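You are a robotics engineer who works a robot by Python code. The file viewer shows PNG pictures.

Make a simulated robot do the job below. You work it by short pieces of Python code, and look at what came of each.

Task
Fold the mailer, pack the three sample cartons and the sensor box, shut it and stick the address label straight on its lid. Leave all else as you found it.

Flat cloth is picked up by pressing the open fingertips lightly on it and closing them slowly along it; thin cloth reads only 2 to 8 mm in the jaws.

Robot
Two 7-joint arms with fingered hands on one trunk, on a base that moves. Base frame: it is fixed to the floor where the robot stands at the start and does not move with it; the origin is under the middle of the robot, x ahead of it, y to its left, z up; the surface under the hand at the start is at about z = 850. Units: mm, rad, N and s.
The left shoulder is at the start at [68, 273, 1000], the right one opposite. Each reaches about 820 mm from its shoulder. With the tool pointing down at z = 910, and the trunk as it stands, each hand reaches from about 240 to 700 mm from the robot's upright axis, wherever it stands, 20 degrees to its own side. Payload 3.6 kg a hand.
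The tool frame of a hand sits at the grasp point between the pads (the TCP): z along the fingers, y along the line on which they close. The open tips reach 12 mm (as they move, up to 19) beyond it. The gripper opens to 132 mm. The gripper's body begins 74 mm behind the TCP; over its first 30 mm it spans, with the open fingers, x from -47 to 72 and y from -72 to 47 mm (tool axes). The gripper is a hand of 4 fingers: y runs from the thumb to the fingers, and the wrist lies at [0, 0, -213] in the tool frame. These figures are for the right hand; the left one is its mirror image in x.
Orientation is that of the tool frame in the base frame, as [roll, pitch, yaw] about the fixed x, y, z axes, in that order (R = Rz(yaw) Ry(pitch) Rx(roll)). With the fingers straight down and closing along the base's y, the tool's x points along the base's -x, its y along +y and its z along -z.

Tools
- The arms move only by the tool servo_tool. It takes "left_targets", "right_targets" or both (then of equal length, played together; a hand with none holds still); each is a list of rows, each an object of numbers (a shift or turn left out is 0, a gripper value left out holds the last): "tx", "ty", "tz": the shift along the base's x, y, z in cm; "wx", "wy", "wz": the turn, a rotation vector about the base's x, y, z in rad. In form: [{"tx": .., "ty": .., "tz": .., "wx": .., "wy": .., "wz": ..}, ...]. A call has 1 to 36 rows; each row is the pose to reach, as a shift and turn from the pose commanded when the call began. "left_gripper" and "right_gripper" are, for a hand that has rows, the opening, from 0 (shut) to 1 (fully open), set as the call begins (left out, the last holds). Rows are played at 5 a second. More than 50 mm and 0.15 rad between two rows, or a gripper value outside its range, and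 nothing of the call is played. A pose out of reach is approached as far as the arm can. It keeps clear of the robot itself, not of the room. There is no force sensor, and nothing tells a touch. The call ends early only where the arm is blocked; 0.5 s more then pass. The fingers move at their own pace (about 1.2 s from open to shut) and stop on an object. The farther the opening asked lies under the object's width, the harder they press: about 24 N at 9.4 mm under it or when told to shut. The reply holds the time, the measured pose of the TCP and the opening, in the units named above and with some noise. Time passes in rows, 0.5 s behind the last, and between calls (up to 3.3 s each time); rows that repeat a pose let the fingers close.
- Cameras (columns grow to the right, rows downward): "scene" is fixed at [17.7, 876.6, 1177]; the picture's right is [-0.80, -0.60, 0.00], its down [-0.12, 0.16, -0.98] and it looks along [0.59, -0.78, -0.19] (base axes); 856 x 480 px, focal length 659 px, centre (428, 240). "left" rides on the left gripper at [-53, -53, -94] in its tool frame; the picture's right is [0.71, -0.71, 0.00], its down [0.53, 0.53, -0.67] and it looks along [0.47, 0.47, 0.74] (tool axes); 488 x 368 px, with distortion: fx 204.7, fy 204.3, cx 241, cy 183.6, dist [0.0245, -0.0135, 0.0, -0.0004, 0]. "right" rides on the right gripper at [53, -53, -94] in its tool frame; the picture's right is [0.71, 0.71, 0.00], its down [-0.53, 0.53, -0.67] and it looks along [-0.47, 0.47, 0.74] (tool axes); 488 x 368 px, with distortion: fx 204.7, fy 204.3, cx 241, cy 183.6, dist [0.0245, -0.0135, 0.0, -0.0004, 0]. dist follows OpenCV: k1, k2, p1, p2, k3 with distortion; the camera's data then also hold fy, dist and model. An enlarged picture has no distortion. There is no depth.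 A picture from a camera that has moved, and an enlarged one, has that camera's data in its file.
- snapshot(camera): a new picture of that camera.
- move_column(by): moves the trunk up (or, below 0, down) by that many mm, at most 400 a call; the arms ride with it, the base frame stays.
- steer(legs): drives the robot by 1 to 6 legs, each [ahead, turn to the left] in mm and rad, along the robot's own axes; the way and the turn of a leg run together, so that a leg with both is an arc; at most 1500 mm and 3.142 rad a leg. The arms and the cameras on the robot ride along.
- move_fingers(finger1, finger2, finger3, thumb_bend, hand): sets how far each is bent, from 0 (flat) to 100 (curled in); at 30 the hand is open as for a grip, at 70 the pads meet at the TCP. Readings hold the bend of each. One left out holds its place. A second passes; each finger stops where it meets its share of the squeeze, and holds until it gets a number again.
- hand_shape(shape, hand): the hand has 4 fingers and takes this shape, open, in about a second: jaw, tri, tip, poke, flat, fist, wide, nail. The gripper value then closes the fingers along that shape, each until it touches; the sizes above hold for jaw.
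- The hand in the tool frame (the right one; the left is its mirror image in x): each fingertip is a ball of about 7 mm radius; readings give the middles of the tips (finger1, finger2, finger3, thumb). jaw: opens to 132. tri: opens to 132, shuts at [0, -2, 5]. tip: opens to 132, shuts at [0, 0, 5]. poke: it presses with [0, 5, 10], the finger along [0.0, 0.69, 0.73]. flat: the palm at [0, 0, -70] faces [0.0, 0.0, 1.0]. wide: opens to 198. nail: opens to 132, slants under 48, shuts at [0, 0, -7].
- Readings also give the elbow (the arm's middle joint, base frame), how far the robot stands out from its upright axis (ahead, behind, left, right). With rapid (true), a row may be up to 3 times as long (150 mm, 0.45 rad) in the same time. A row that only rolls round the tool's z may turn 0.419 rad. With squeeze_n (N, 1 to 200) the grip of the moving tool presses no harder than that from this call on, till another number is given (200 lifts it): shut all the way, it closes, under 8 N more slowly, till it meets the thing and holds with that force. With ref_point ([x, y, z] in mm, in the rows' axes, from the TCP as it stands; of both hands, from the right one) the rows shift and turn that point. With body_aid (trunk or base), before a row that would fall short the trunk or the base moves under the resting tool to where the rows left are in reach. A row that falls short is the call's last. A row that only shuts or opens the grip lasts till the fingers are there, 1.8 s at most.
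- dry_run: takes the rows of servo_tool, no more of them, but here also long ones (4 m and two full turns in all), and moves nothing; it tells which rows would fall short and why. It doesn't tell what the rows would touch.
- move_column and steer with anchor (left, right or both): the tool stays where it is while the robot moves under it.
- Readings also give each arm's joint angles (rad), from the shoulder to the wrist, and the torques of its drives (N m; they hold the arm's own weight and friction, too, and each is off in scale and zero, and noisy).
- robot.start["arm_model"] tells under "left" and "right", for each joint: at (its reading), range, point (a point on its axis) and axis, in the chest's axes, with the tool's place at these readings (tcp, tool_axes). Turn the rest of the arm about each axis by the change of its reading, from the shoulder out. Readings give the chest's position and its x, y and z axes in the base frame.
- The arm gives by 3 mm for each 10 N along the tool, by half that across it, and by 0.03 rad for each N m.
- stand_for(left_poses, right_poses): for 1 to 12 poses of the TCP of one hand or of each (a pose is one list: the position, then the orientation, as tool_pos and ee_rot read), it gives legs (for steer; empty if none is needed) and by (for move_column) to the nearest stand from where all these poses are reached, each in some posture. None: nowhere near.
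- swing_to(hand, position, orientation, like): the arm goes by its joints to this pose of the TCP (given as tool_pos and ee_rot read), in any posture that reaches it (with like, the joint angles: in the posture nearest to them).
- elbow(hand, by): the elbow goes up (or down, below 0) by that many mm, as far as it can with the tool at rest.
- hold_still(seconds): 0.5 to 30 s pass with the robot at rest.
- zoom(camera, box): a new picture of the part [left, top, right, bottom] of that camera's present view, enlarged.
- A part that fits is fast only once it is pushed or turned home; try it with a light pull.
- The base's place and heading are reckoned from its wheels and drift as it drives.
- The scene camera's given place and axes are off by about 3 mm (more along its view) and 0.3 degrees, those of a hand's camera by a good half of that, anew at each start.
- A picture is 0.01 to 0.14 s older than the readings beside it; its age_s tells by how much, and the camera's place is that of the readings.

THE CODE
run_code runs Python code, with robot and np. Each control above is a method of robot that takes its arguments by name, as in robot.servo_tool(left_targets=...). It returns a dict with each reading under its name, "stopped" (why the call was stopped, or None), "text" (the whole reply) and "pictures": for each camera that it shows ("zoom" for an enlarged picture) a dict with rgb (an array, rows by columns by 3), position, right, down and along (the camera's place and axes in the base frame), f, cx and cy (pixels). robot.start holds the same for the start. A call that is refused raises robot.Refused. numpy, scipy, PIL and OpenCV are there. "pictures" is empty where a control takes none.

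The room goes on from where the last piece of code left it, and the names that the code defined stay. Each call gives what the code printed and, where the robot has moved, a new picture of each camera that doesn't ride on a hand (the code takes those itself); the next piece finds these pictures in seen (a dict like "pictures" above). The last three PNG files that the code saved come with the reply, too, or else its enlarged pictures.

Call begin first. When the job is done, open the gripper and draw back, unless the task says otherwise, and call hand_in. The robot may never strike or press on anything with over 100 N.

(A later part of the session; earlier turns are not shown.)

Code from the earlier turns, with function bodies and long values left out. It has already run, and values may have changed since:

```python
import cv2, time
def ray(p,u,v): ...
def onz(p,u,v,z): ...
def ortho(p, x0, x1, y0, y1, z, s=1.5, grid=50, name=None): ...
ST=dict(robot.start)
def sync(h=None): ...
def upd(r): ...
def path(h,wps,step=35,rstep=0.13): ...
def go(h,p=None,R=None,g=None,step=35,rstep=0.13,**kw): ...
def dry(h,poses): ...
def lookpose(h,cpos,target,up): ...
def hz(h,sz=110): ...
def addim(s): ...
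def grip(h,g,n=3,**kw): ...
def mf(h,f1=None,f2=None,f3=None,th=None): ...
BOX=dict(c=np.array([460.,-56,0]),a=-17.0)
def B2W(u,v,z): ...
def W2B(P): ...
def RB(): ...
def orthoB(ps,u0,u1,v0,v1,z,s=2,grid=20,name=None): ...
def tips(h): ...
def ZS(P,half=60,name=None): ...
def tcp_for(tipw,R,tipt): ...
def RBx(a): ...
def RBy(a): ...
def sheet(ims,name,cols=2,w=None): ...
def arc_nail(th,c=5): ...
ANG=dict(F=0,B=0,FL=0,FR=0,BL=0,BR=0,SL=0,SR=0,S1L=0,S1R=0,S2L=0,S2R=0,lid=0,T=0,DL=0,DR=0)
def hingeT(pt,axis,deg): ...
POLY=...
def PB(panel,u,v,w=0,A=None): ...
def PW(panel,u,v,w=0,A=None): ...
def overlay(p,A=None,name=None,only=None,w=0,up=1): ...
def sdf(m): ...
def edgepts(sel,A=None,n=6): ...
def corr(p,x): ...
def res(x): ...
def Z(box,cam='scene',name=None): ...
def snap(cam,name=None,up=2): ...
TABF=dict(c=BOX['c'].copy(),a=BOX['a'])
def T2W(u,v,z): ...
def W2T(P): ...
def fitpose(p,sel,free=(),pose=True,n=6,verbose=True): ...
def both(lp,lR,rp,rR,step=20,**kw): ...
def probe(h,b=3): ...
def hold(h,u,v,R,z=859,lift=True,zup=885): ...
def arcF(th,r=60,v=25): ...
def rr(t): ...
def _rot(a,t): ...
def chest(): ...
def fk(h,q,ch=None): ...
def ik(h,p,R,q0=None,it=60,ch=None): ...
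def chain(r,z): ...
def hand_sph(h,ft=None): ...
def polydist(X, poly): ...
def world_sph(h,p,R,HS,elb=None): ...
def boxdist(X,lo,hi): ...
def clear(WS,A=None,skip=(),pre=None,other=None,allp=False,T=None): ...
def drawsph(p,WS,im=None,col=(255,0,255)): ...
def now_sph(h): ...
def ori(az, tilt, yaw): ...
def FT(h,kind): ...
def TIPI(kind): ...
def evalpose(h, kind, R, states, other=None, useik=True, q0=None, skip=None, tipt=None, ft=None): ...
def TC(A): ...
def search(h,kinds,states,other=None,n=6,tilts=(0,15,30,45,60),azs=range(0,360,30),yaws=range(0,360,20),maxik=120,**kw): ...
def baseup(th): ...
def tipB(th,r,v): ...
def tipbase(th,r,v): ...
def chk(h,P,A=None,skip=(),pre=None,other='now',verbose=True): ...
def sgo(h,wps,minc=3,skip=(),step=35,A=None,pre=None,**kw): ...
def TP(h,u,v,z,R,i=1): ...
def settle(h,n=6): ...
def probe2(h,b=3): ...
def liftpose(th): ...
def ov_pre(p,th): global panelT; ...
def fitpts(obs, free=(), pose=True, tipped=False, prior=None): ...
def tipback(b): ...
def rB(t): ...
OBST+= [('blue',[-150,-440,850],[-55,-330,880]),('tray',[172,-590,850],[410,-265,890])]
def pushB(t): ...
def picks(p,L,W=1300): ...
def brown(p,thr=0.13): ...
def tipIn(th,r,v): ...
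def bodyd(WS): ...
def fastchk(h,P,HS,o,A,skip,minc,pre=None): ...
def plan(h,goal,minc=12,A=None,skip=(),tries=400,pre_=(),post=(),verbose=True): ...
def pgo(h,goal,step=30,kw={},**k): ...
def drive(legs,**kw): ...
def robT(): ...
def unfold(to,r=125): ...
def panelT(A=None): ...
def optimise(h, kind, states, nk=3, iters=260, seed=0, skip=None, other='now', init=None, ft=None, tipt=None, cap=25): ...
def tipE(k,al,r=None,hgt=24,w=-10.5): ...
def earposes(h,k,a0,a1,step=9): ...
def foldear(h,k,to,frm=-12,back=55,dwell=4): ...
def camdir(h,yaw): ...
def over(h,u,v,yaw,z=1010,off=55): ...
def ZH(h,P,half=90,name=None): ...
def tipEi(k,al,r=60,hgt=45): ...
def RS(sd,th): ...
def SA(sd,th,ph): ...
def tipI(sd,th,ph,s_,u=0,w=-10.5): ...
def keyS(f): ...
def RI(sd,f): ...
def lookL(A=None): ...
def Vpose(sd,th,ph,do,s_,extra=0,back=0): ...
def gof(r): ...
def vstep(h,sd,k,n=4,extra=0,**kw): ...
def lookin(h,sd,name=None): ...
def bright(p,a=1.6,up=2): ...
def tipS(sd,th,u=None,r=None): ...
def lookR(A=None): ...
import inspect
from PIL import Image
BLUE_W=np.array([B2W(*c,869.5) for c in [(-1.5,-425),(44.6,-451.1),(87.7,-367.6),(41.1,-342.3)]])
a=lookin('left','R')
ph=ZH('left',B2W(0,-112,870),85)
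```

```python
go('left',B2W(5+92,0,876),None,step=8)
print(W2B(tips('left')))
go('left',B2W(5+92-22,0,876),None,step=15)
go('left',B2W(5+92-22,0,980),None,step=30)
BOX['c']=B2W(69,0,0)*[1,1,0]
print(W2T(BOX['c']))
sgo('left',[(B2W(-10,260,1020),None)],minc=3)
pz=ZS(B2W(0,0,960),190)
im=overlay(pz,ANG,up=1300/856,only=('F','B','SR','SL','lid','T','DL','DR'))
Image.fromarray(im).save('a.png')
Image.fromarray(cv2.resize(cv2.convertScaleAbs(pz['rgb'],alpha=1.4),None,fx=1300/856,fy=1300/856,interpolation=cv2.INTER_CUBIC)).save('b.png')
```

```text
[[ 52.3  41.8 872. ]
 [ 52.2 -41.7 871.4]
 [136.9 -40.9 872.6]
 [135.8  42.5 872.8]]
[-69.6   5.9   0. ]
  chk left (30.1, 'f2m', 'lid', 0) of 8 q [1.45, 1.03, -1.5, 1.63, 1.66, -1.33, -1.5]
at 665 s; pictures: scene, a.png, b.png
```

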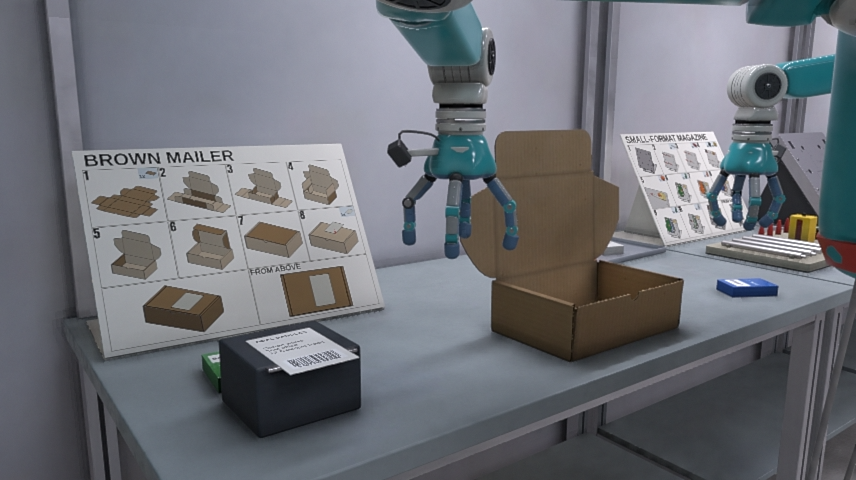

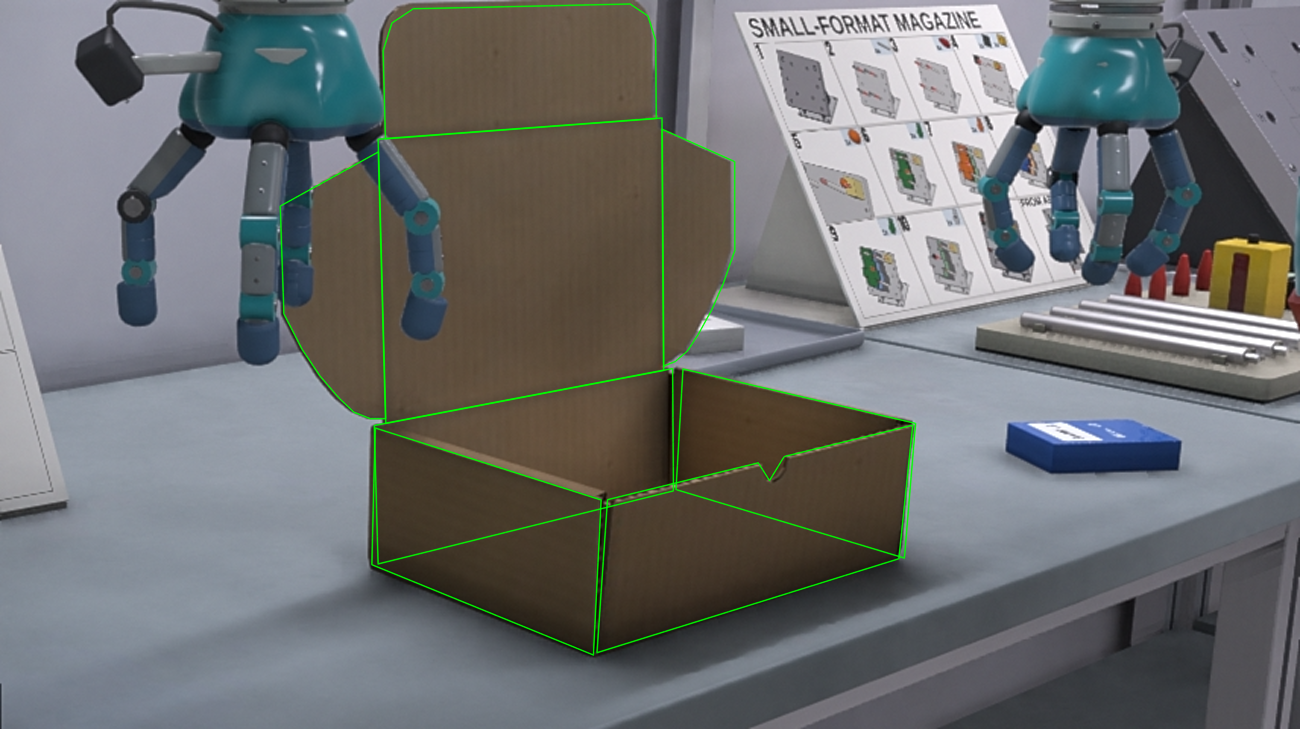

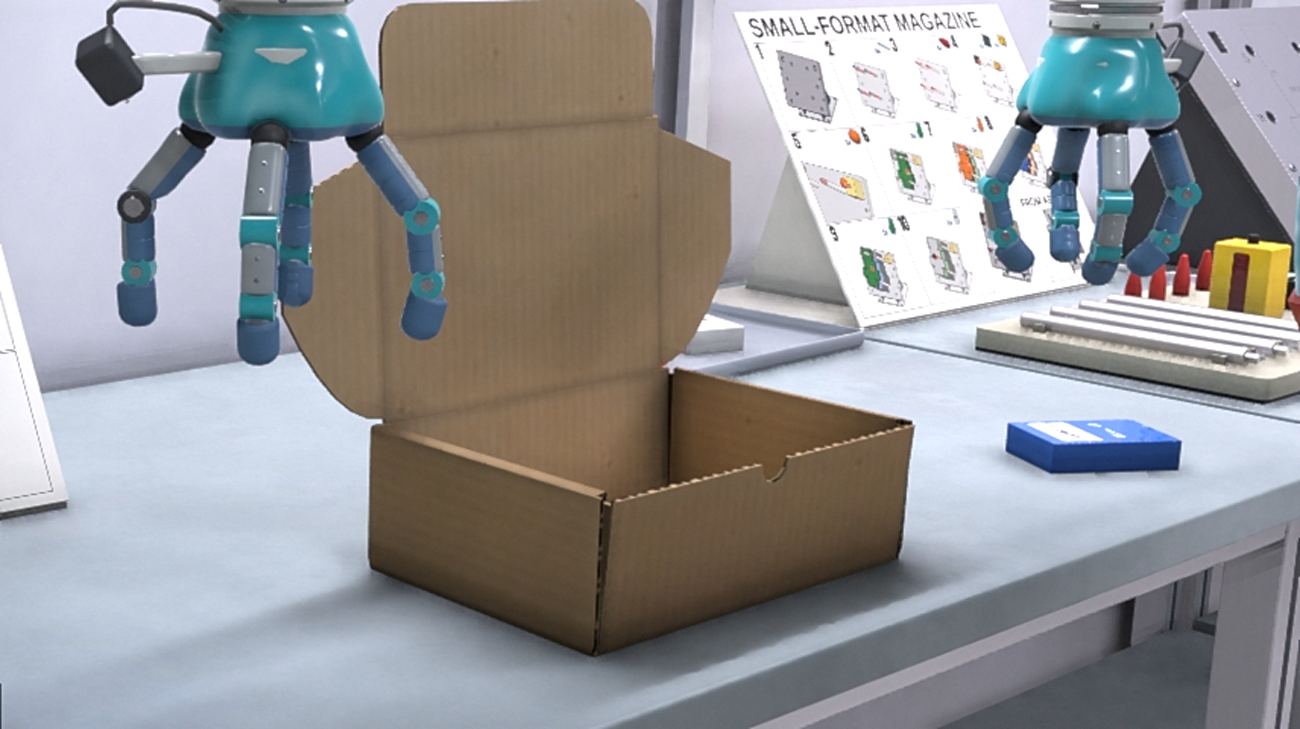

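```python
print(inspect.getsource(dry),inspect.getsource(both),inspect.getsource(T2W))
grip('right',1.0,1); grip('left',1.0,1)
for h,t,yaw in (('right',(20,-370,1040),-45),('left',(-50,400,1060),225+40)):
    g=(T2W(*t),ori(0,0,yaw))
    try:
        print(h,dry(h,path(h,[g],45)))
    except Exception as e: print(e)
print(robot.stand_for(right_poses=[[598,-452,870,np.pi,0,0],[595,-570,870,np.pi,0,0],[595,-570,1000,np.pi,0,0]]))
print(robot.stand_for(left_poses=[[660,410,870,np.pi,0,np.pi],[660,410,1000,np.pi,0,np.pi]]))
print(ST['text'])
```

```text
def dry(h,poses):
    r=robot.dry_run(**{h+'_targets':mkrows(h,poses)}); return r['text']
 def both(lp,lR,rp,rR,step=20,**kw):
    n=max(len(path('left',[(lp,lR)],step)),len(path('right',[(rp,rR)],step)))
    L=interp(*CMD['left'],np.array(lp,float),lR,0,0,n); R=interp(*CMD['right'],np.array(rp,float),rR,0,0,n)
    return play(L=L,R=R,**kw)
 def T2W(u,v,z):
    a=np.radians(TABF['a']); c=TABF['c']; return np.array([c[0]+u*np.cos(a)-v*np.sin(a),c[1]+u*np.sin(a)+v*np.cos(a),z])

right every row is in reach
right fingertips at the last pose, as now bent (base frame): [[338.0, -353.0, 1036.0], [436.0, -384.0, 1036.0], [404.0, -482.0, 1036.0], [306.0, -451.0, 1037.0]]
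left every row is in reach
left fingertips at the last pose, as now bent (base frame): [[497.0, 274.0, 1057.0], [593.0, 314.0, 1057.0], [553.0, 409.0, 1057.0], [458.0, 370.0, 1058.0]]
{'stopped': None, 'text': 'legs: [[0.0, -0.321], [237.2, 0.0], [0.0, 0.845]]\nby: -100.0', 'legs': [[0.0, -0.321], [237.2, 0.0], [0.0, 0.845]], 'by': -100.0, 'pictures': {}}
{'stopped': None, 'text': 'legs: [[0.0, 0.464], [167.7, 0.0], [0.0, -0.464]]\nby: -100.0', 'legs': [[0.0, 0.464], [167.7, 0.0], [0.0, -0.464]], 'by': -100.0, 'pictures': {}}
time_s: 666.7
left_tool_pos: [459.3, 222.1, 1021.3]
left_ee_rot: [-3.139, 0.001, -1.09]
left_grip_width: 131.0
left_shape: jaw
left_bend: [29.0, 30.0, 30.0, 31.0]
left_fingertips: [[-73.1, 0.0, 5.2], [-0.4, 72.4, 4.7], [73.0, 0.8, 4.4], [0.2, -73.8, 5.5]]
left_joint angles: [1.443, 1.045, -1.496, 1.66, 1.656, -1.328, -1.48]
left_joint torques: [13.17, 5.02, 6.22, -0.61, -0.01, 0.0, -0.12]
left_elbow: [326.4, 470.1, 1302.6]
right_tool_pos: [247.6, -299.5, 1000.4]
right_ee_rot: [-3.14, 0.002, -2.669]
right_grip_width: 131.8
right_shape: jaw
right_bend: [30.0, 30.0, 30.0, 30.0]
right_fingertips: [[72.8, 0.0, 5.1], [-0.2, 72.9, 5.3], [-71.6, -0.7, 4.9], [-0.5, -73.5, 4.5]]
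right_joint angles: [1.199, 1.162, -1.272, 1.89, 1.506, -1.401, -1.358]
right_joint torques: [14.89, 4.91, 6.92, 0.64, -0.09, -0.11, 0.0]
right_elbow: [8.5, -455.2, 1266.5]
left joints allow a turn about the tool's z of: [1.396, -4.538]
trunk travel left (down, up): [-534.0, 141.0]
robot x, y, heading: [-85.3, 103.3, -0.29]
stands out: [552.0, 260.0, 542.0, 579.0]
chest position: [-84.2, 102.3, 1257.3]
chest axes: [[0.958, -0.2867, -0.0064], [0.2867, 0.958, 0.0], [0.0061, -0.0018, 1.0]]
at 667 s; pictures: scene
```

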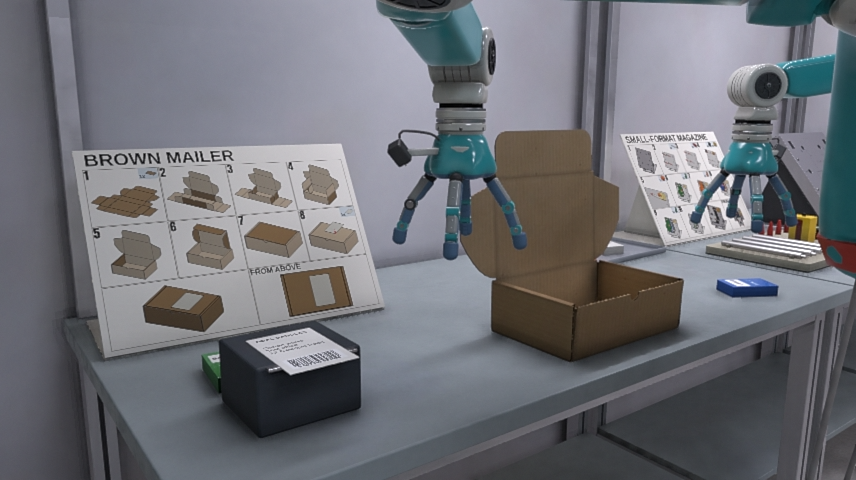

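```python
sgo('right',[(T2W(30,-380,1040),ori(0,0,-45))],minc=10)
sgo('left',[(T2W(-40,430,1070),ori(0,0,225))],minc=10)
pr=snap('right'); pl=snap('left')
zr=ZH('right',np.array([597,-510,865]),150); zl=ZH('left',T2W(20,490,880),130)
sheet([pl,pr],'a.png',2,732); Image.fromarray(bright(zl,1.0)).save('b.png'); Image.fromarray(bright(zr,1.0)).save('c.png')
```

```text
chk right (102.4, 'f1d', 'DR', 7) of 13 q [1.36, 0.87, -1.25, 0.9, 1.59, -1.52, -0.47]
  chk left (57.6, 'f2d', 'DL', 0) of 13 q [1.46, 1.22, -1.52, 1.3, 1.8, -1.4, -0.45]
at 673 s; pictures: scene, a.png, b.png, c.png
```

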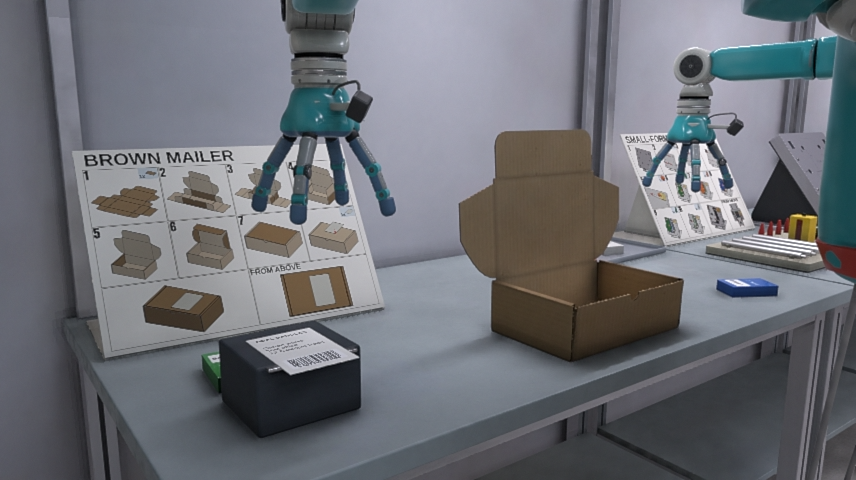

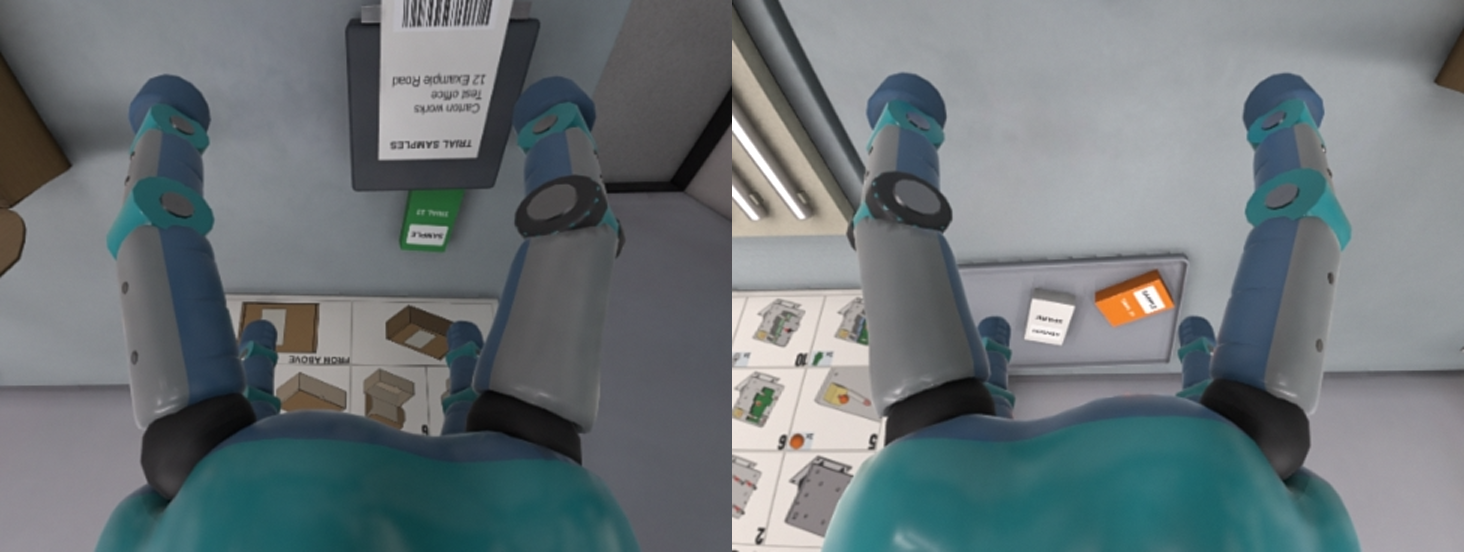

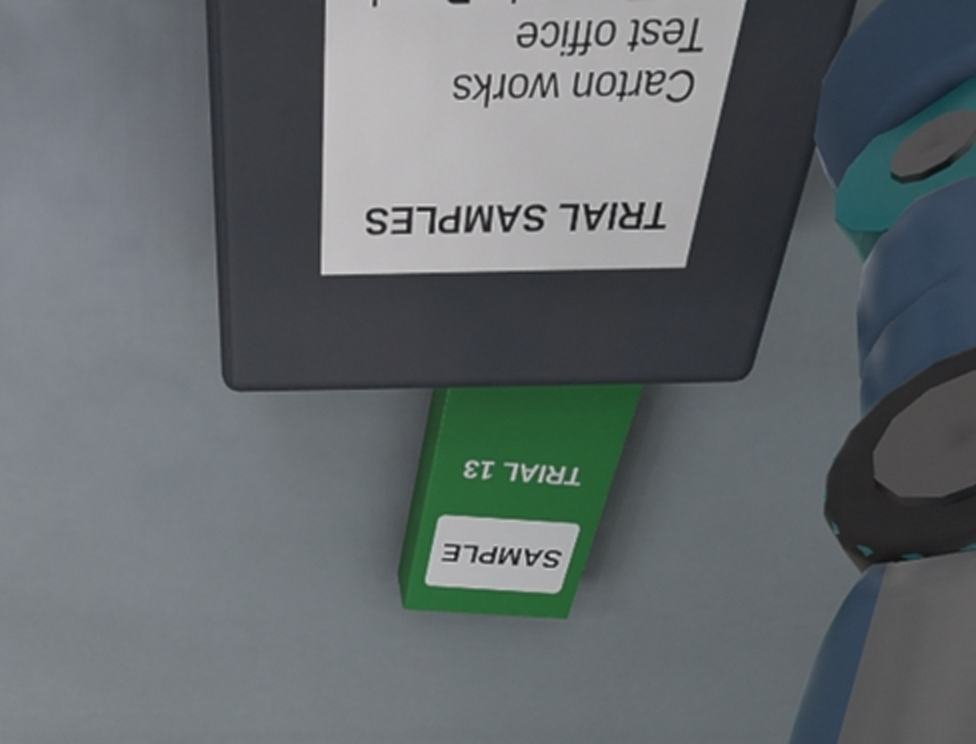

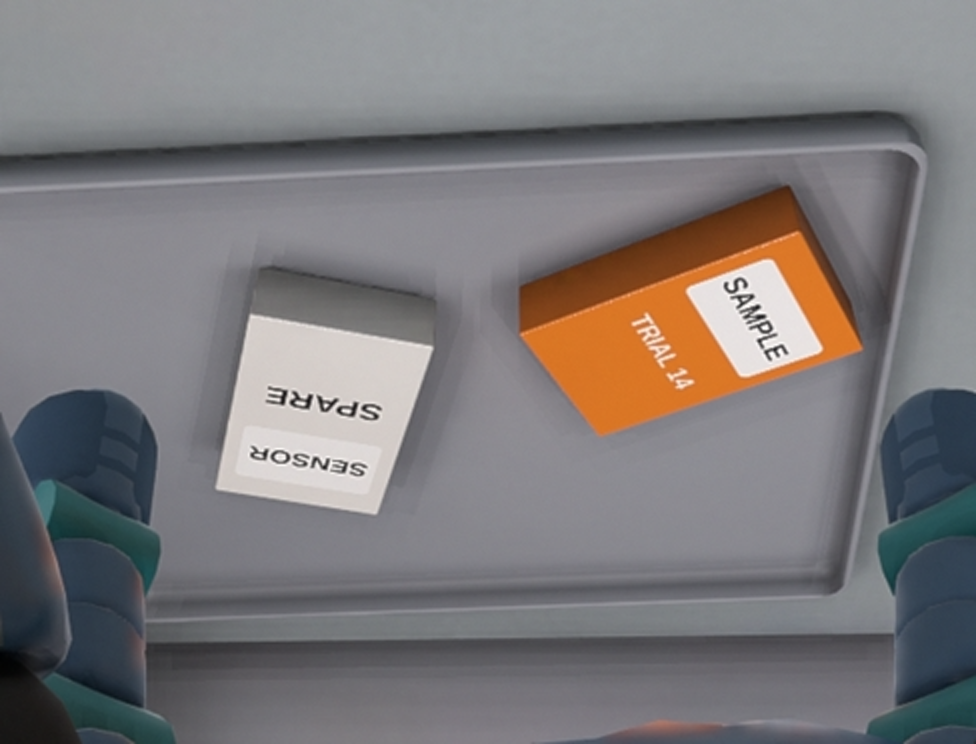

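```python
def px(p,x,y,W=976): 
    s=p['rgb'].shape[1]/W; return (x+.5)*s-.5,(y+.5)*s-.5
def height(p,bot,top,z0,W=976):
    b=onz(p,*px(p,*bot,W),z0); d=ray(p,*px(p,*top,W)); o=np.array(p['position']); t=((b-o)[:2]@d[:2])/(d[:2]@d[:2]); return o[2]+t*d[2]
def rect(p,cs,z,W=976):
    X=np.array([onz(p,*px(p,*c,W),z) for c in cs]); e=np.roll(X,-1,0)-X; L=np.linalg.norm(e,axis=1)
    i=0 if L[0]+L[2]>L[1]+L[3] else 1
    d=e[i]-e[i+2]; d2=e[1-i]-e[3-i]; d2r=np.array([-d2[1],d2[0],0]); d2r*=np.sign(d2r@d)
    dd=d+d2r; a=np.degrees(np.arctan2(dd[1],dd[0])); a=(a+90)%180-90
    r=dict(c=X.mean(0),a=a,l=(L[i]+L[i+2])/2,w=(L[1-i]+L[3-i])/2,X=X)
    print('centre',r['c'].round(1),'table',W2T(r['c']).round(1),'a(world) %.1f a(table) %.1f'%(a,a-TABF['a']),'sides',L.round(1)); return r
zo=[height(zr,(790,185),(802,232),853),height(zr,(519,287),(520,334),853)]; zs=[height(zr,(261,267),(251,314),853),height(zr,(436,299),(433,347),853)]
print(zo,zs)
OR=rect(zr,[(520,334),(802,232),(863,349),(600,436)],np.mean(zo))
SE=rect(zr,[(251,314),(433,347),(377,515),(216,490)],np.mean(zs))
zg=height(zl,(398,578),(405,609),850); print(zg)
print([W2T(onz(zl,*px(zl,*c),zg)).round(1) for c in [(405,609),(569,618),(642,385),(449,388)]])
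print('tray',[W2T(onz(zr,*px(zr,*c),868)).round(1) for c in [(922,150),(0,190),(842,592),(150,620)]])
```

```text
[np.float64(872.4138547692166), np.float64(872.1318587492826)] [np.float64(872.185497138003), np.float64(872.5148316992311)]
centre [ 593.9 -446.3  872.3] table [ 241.9 -334.   872.3] a(world) -79.6 a(table) -62.8 sides [85.5 52.4 85.1 52.8]
centre [ 594.9 -564.3  872.4] table [ 277.  -446.7  872.4] a(world) -32.7 a(table) -15.9 sides [53.  85.5 53.3 85.7]
867.346490859502
[array([107.7, 475.3, 867.3]), array([112.2, 529.1, 867.3]), array([ 30.8, 535.6, 867.3]), array([ 31. , 481.9, 867.3])]
tray [array([ 174.6, -279.6,  868. ]), array([ 184.9, -521.4,  868. ]), array([ 380.6, -269.4,  868. ]), array([ 396.3, -523.6,  868. ])]
at 673 s; pictures: none, as the robot has not moved
```

```python
cb=BLUE_W.mean(0)
sgo('right',[(np.r_[cb[:2],965],ori(0,0,17.7))],minc=10)
zb=ZH('right',cb,70)
Image.fromarray(bright(zb,1.0)).save('b.png')
```

```text
chk right (82.5, 'f1d', 'blue', 8) of 9 q [1.08, 1.24, -1.24, 1.65, 1.52, -1.33, -1.23]
at 675 s; pictures: scene, b.png
```

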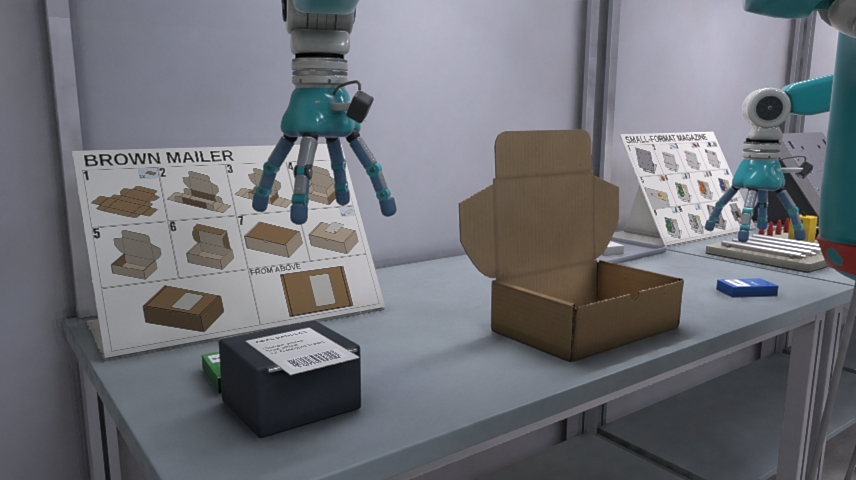

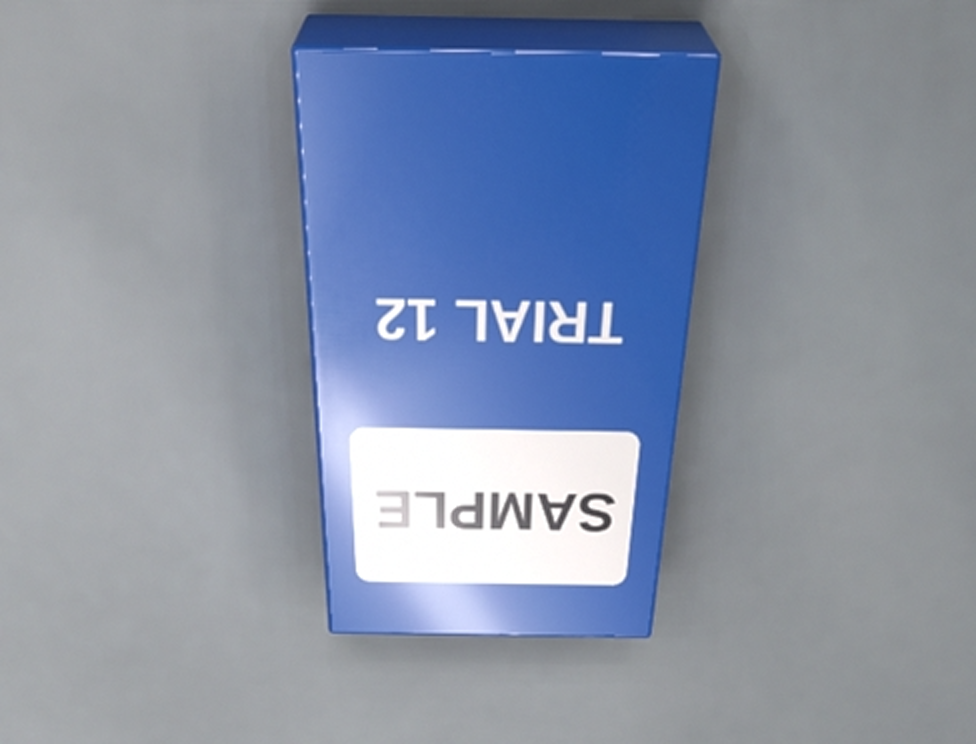

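```python
print(height(zb,(305,14),(292,49),850),height(zb,(701,21),(720,54),850))
BL=rect(zb,[(292,49),(720,54),(650,637),(330,633)],869.5)
def wyaw(aw): return aw-BOX['a']   # world angle -> box yaw
yaw=wyaw(BL['a'])-45; print(yaw)
h='right'; c=BL['c']
go(h,np.r_[c[:2],900],ori(0,0,yaw),g=gof(59),step=25)
go(h,np.r_[c[:2],865.5],None,step=10)
print(tips(h),ST['right_grip_width'])
grip(h,0.3,6,squeeze_n=12)
print(tips(h),ST['right_grip_width'],ST['right_fingertips'])
Image.fromarray(bright(snap('right'),1.0)).save('b.png')
```

```text
870.2229470721552 869.8371129956984
centre [ 250.4 -398.5  869.5] table [-100.7 -387.8  869.5] a(world) 44.3 a(table) 61.1 sides [52.6 83.8 52.6 83.7]
16.84969417022198
[[ 192.1 -398.4  862.1]
 [ 251.5 -340.3  861.4]
 [ 309.7 -400.6  861.8]
 [ 249.4 -458.5  860.9]] 102.8
[[ 209.8 -397.7  861. ]
 [ 251.  -355.9  860.9]
 [ 294.3 -398.9  861.8]
 [ 249.1 -444.5  861.9]] 75.4 [[40.8, 0.3, 5.5], [0.3, 42.8, 5.4], [-43.7, 0.6, 4.7], [0.7, -45.8, 4.8]]
at 679 s; pictures: scene, b.png
```

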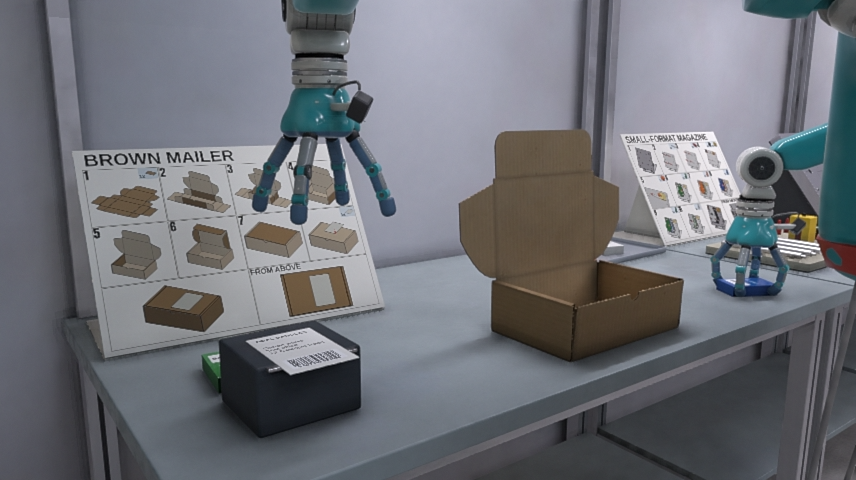

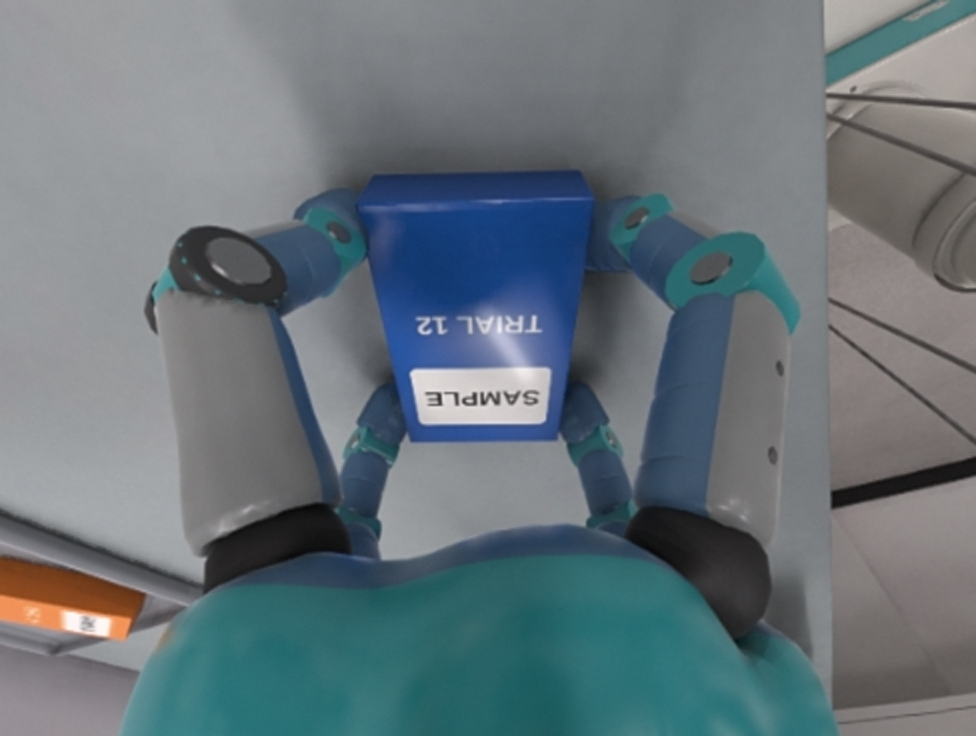

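```python
h='right'
go(h,np.r_[c[:2],885],None,step=8)
OBST[:]=[o for o in OBST if o[0]!='blue']
sgo(h,[(np.r_[c[:2],975],None),(B2W(-5,-200,975),ori(0,0,-20)),(B2W(5,-40,975),ori(0,0,-45))],minc=8,step=30)
print(ST['right_grip_width'])
pr=snap('right')
Image.fromarray(overlay(pr,ANG,up=2,only=('F','B','S2R','S2L','base'))).save('b.png')
```

```text
chk right (31.9, 'f2p', 'DR', 11) of 16 q [1.38, 0.33, -1.28, 1.19, 1.41, -1.49, 0.34]
74.2
at 684 s; pictures: scene, b.png
```

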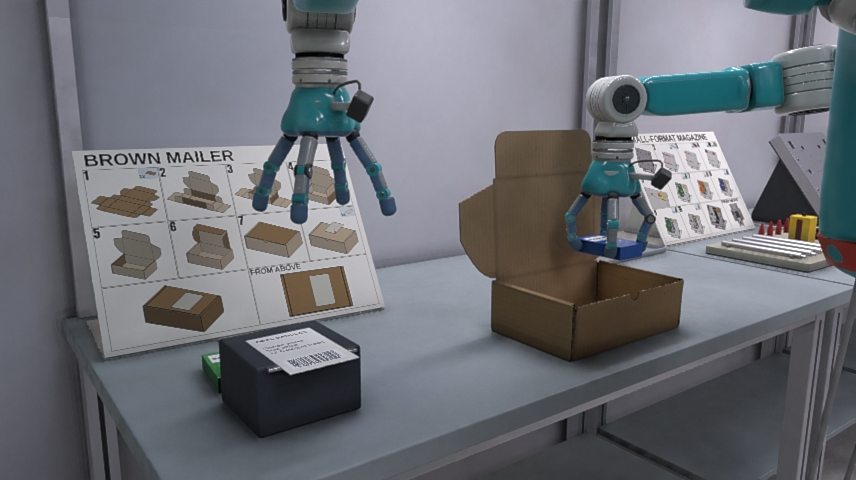

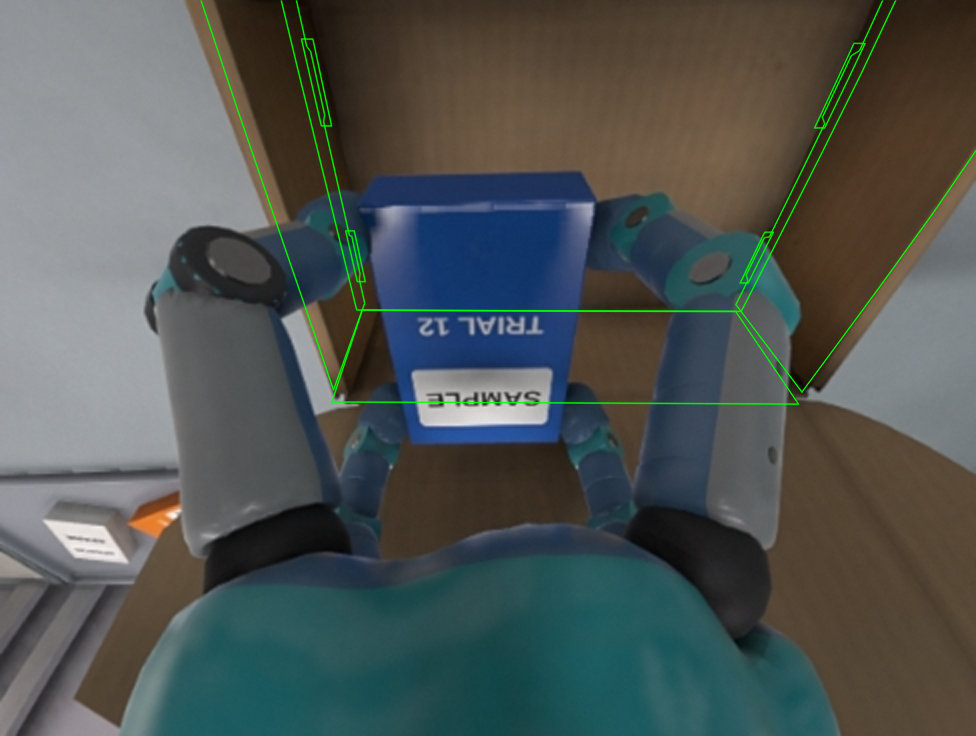

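```python
h='right'
sgo(h,[(B2W(8,-41,885),None)],minc=2,step=22)
go(h,B2W(8,-41,868),None,step=6)
print(W2B(ST['right_tool_pos']))
grip(h,gof(54),5)
print(ST['right_grip_width'])
go(h,B2W(8,-41,900),None,step=12)
go(h,B2W(0,-41,985),None,step=30)
zb=ZH('right',B2W(0,0,870),130)
Image.fromarray(overlay(zb,ANG,up=2,only=('F','B','S2R','S2L','base'))).save('b.png')
```

```text
chk right (19.1, 'f1d', 'base', 4) of 5 q [1.26, 0.22, -1.35, 1.0, 1.33, -1.34, 0.25]
[  8.1 -42.2 869.2]
94.6
at 691 s; pictures: scene, b.png
```

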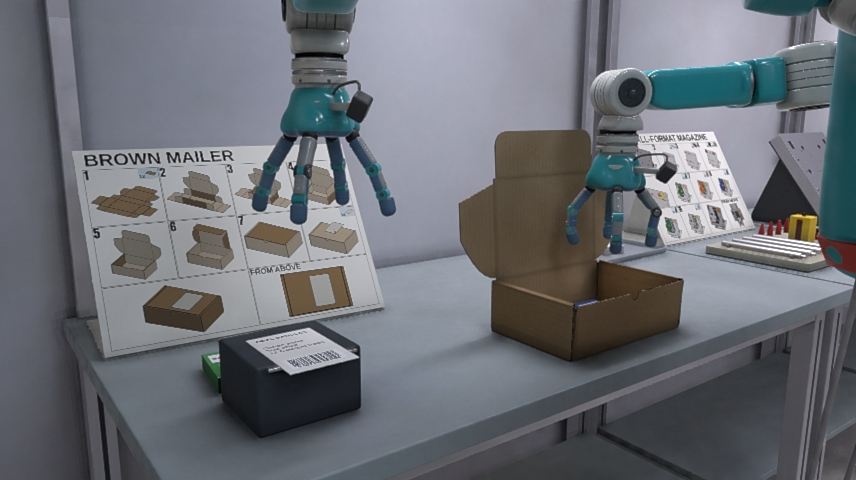

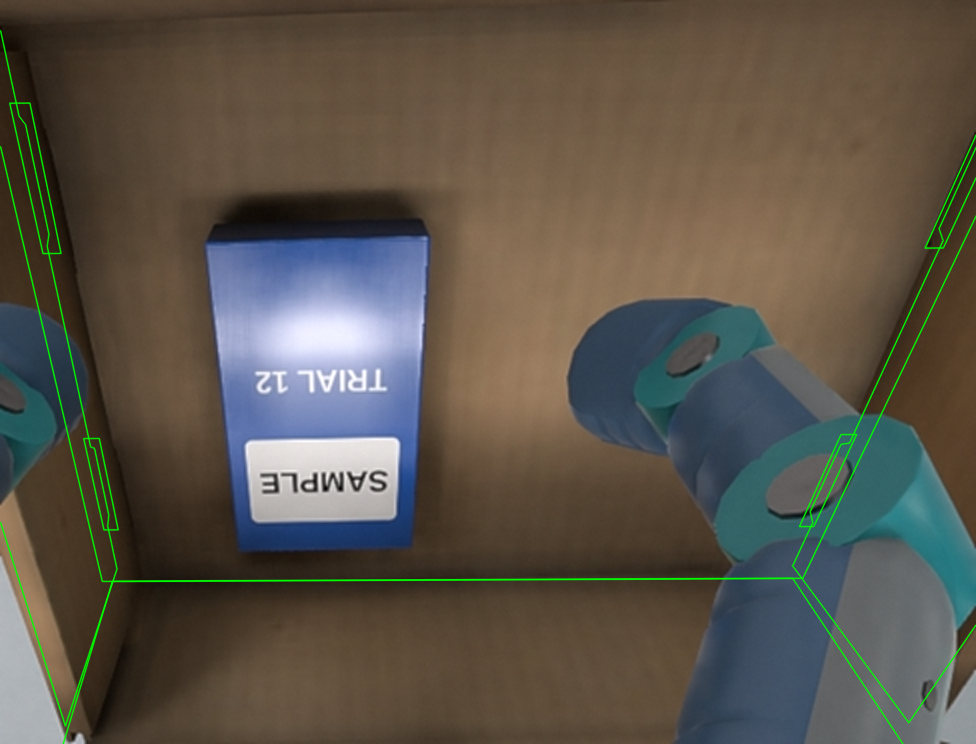

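```python
print({k:robot.start[k] for k in ('stands out','chest position','chest axes') if k in robot.start})
h='right'
grip(h,1.0,1)
sgo(h,[(B2W(-30,-150,1010),ori(0,0,-10)),(T2W(-270,-430,1010),ori(0,0,45))],minc=8)
pr=snap('right')
im=ortho(pr,-500,500,-700,500,100,s=0.8,grid=100)
Image.fromarray(bright(pr,1.2)).save('a.png'); Image.fromarray(im).save('b.png')
print(ST['stands out'],ST['robot x, y, heading'])
```

```text
{'stands out': [582.0, 250.0, 382.0, 494.0], 'chest position': [29.0, -0.6, 971.2], 'chest axes': [[0.9904, 0.0001, -0.1382], [-0.0001, 1.0, 0.0], [0.1382, 0.0, 0.9904]]}
  chk right (27.5, 'f2d', 'lid', 0) of 15 q [0.95, 1.81, -1.26, 2.3, 1.56, -1.16, -1.6]
[592.0, 260.0, 576.0, 657.0] [-85.3, 103.3, -0.29]
at 695 s; pictures: scene, a.png, b.png
```

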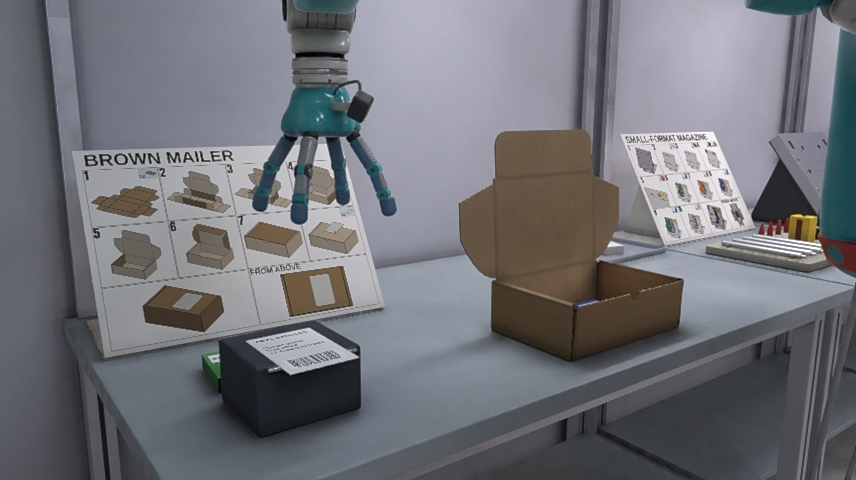

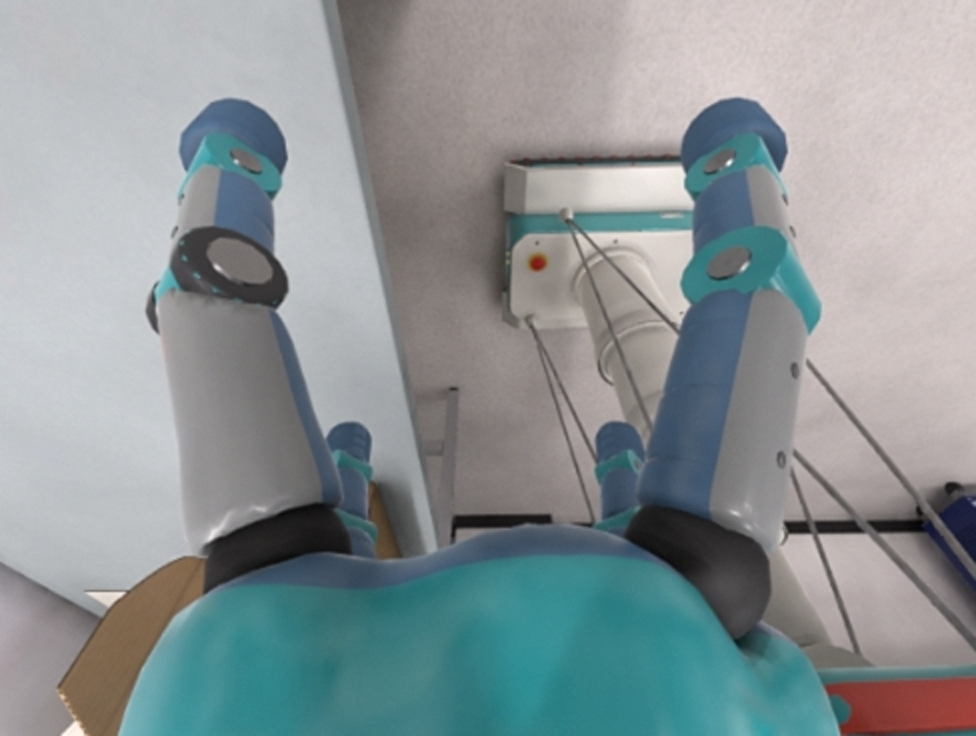

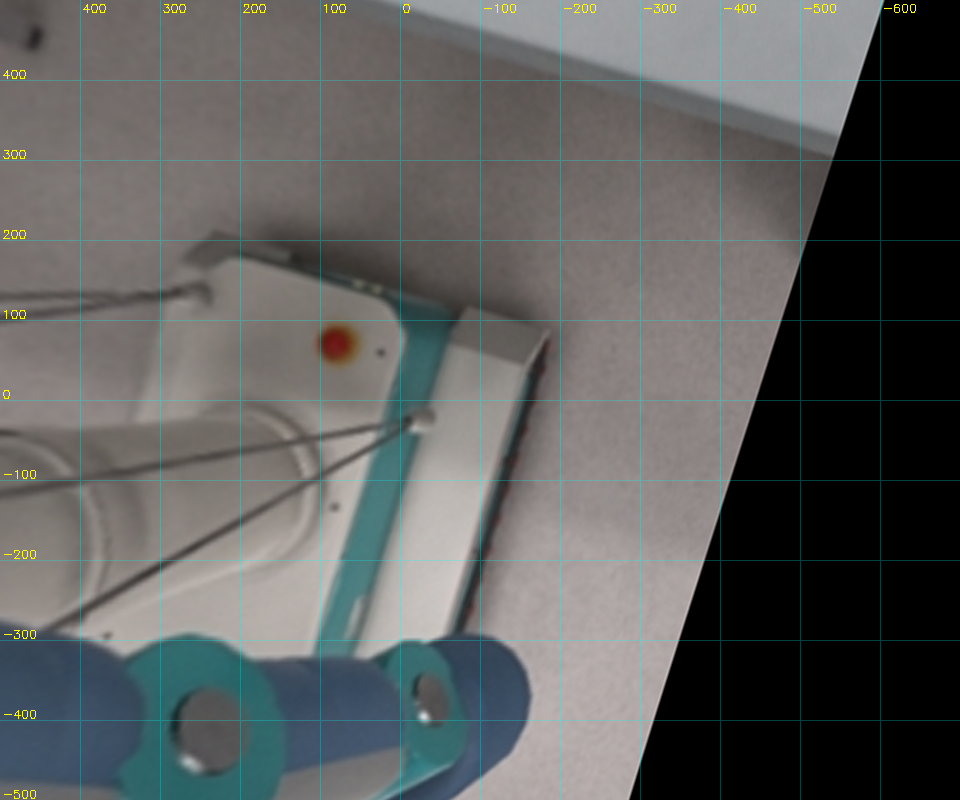

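```python
ps=snap('scene'); ax=np.array([-85.3,103.3])
for pxl in [(835,80),(819,250),(826,380),(825,470),(845,300)]:
    d=ray(ps,*pxl); o=np.array(ps['position']); t=((ax-o[:2])@d[:2])/(d[:2]@d[:2]); X=o+t*d
    print(pxl,'r',np.linalg.norm(X[:2]-ax).round(0),'z',X[2].round(0))
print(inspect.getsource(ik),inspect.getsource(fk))
am=robot.start['arm_model']
print(am['right'])
```

```text
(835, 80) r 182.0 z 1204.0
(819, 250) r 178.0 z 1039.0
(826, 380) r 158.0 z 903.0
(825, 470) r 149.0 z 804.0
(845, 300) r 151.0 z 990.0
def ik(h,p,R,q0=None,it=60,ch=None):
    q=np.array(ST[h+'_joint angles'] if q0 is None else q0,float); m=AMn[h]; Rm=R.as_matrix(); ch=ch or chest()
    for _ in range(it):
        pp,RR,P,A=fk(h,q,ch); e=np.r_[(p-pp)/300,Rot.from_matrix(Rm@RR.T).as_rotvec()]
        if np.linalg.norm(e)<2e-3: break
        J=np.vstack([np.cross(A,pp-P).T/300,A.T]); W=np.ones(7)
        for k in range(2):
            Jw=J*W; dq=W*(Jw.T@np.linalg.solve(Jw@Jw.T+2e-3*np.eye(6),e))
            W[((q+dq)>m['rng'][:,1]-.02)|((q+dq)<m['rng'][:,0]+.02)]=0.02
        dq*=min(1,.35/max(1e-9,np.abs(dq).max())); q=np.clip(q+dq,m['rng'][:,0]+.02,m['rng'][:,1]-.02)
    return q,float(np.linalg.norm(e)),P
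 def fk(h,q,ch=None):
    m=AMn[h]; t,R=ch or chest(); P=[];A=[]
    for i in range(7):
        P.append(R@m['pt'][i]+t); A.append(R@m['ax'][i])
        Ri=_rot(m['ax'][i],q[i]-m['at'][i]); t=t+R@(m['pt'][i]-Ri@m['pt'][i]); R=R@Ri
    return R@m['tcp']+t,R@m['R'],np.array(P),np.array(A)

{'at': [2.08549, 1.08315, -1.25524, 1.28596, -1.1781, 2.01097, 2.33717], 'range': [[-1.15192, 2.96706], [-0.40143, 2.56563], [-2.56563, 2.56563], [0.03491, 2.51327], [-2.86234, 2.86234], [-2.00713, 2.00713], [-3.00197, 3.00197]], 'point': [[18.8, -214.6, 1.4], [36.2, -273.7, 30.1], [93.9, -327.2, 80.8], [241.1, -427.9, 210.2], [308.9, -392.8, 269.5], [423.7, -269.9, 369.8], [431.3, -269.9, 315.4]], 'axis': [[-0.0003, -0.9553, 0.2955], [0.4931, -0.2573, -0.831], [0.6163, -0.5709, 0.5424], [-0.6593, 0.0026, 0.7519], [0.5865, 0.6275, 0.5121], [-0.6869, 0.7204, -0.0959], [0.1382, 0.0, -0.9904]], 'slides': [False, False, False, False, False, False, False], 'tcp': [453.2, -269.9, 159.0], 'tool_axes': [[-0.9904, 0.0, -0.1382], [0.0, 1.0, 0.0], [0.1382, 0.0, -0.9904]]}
at 695 s; pictures: none, as the robot has not moved
```

```python
sgo('left',[(T2W(-130,470,1070),ori(0,0,225))],minc=10)
r=drive([[130,0]])
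print(robT(),ST['chest position'])
r=upd(robot.move_column(by=-110,anchor='both')); print(r['stopped']); sync()
print(robT(),ST['chest position'],W2T(ST['left_tool_pos']),W2T(ST['right_tool_pos']),ST['left_elbow'],ST['right_elbow'])
pl=snap('left'); zl=ZH('left',T2W(60,505,870),110)
Image.fromarray(bright(zl,1.1)).save('b.png')
```

```text
chk left (107.0, 'f3d', 'printer', 0) of 3 q [1.41, 1.54, -1.52, 1.68, 1.78, -1.35, -0.4]
None [41.9, 63.7, -0.293]
(np.float64(-434.24493508021294), np.float64(-5.934101508687121), np.float64(0.0010879789610445667)) [48.1, 65.8, 1258.5]
None
(np.float64(-434.3696284812993), np.float64(-5.867381528729695), np.float64(0.0010879789610445667)) [48.4, 63.8, 1152.9] [   0.3  468.3 1073.5] [-137.8 -434.3 1011.2] [358.3, 548.3, 1260.7] [-77.0, -496.4, 1270.9]
at 700 s; pictures: scene, b.png
```

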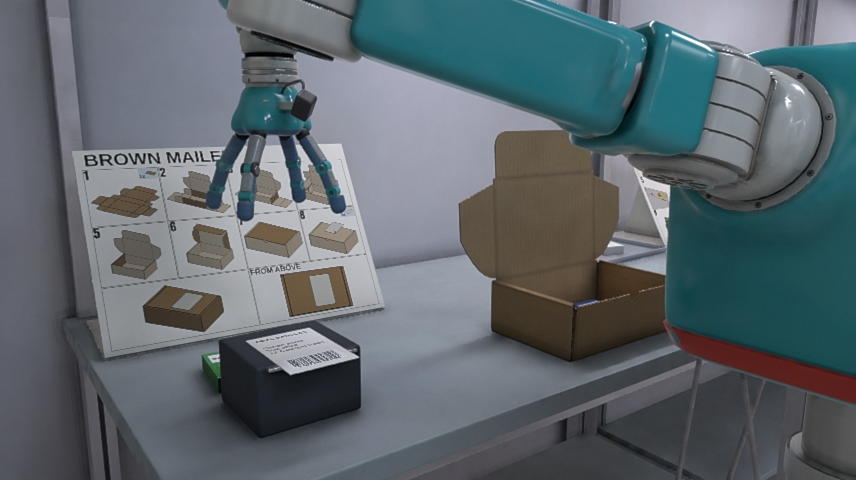

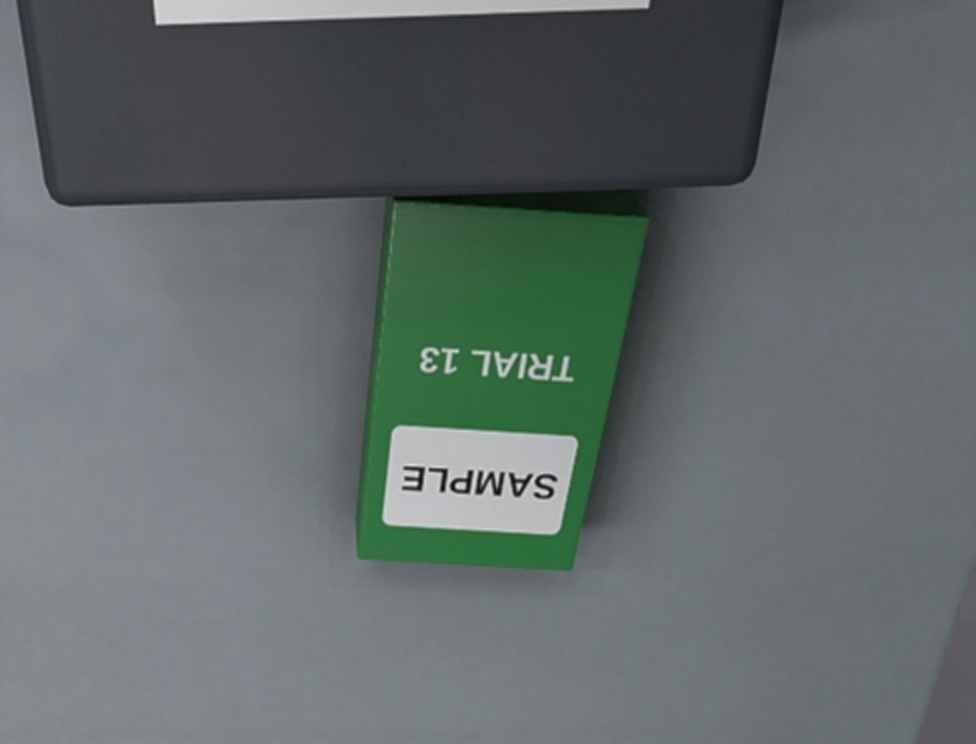

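```python
GR=rect(zl,[(393,200),(648,216),(573,571),(360,558)],869.5)
for z in (925,930,935): print(z,[W2T(onz(zl,*px(zl,*c),z)).round(1).tolist() for c in [(55,205),(748,182),(156,25),(649,9)]])
zs=Z([200,300,400,450]); Image.fromarray(cv2.resize(cv2.convertScaleAbs(zs['rgb'],alpha=1.5),None,fx=1.5,fy=1.5,interpolation=cv2.INTER_CUBIC)).save('a.png'); print(zs['rgb'].shape)
```

```text
centre [670.8 408.2 869.5] table [ 67.8 506.1 869.5] a(world) -21.5 a(table) -4.7 sides [53.3 85.7 53.4 85.1]
925 [[4.9, 423.5, 925.0], [3.6, 539.2, 925.0], [-21.5, 443.0, 925.0], [-22.2, 519.1, 925.0]]
930 [[3.3, 424.4, 930.0], [2.0, 537.7, 930.0], [-22.6, 443.6, 930.0], [-23.2, 518.1, 930.0]]
935 [[1.7, 425.3, 935.0], [0.4, 536.3, 935.0], [-23.6, 444.1, 935.0], [-24.3, 517.0, 935.0]]
(480, 856, 3)
at 700 s; pictures: a.png
```

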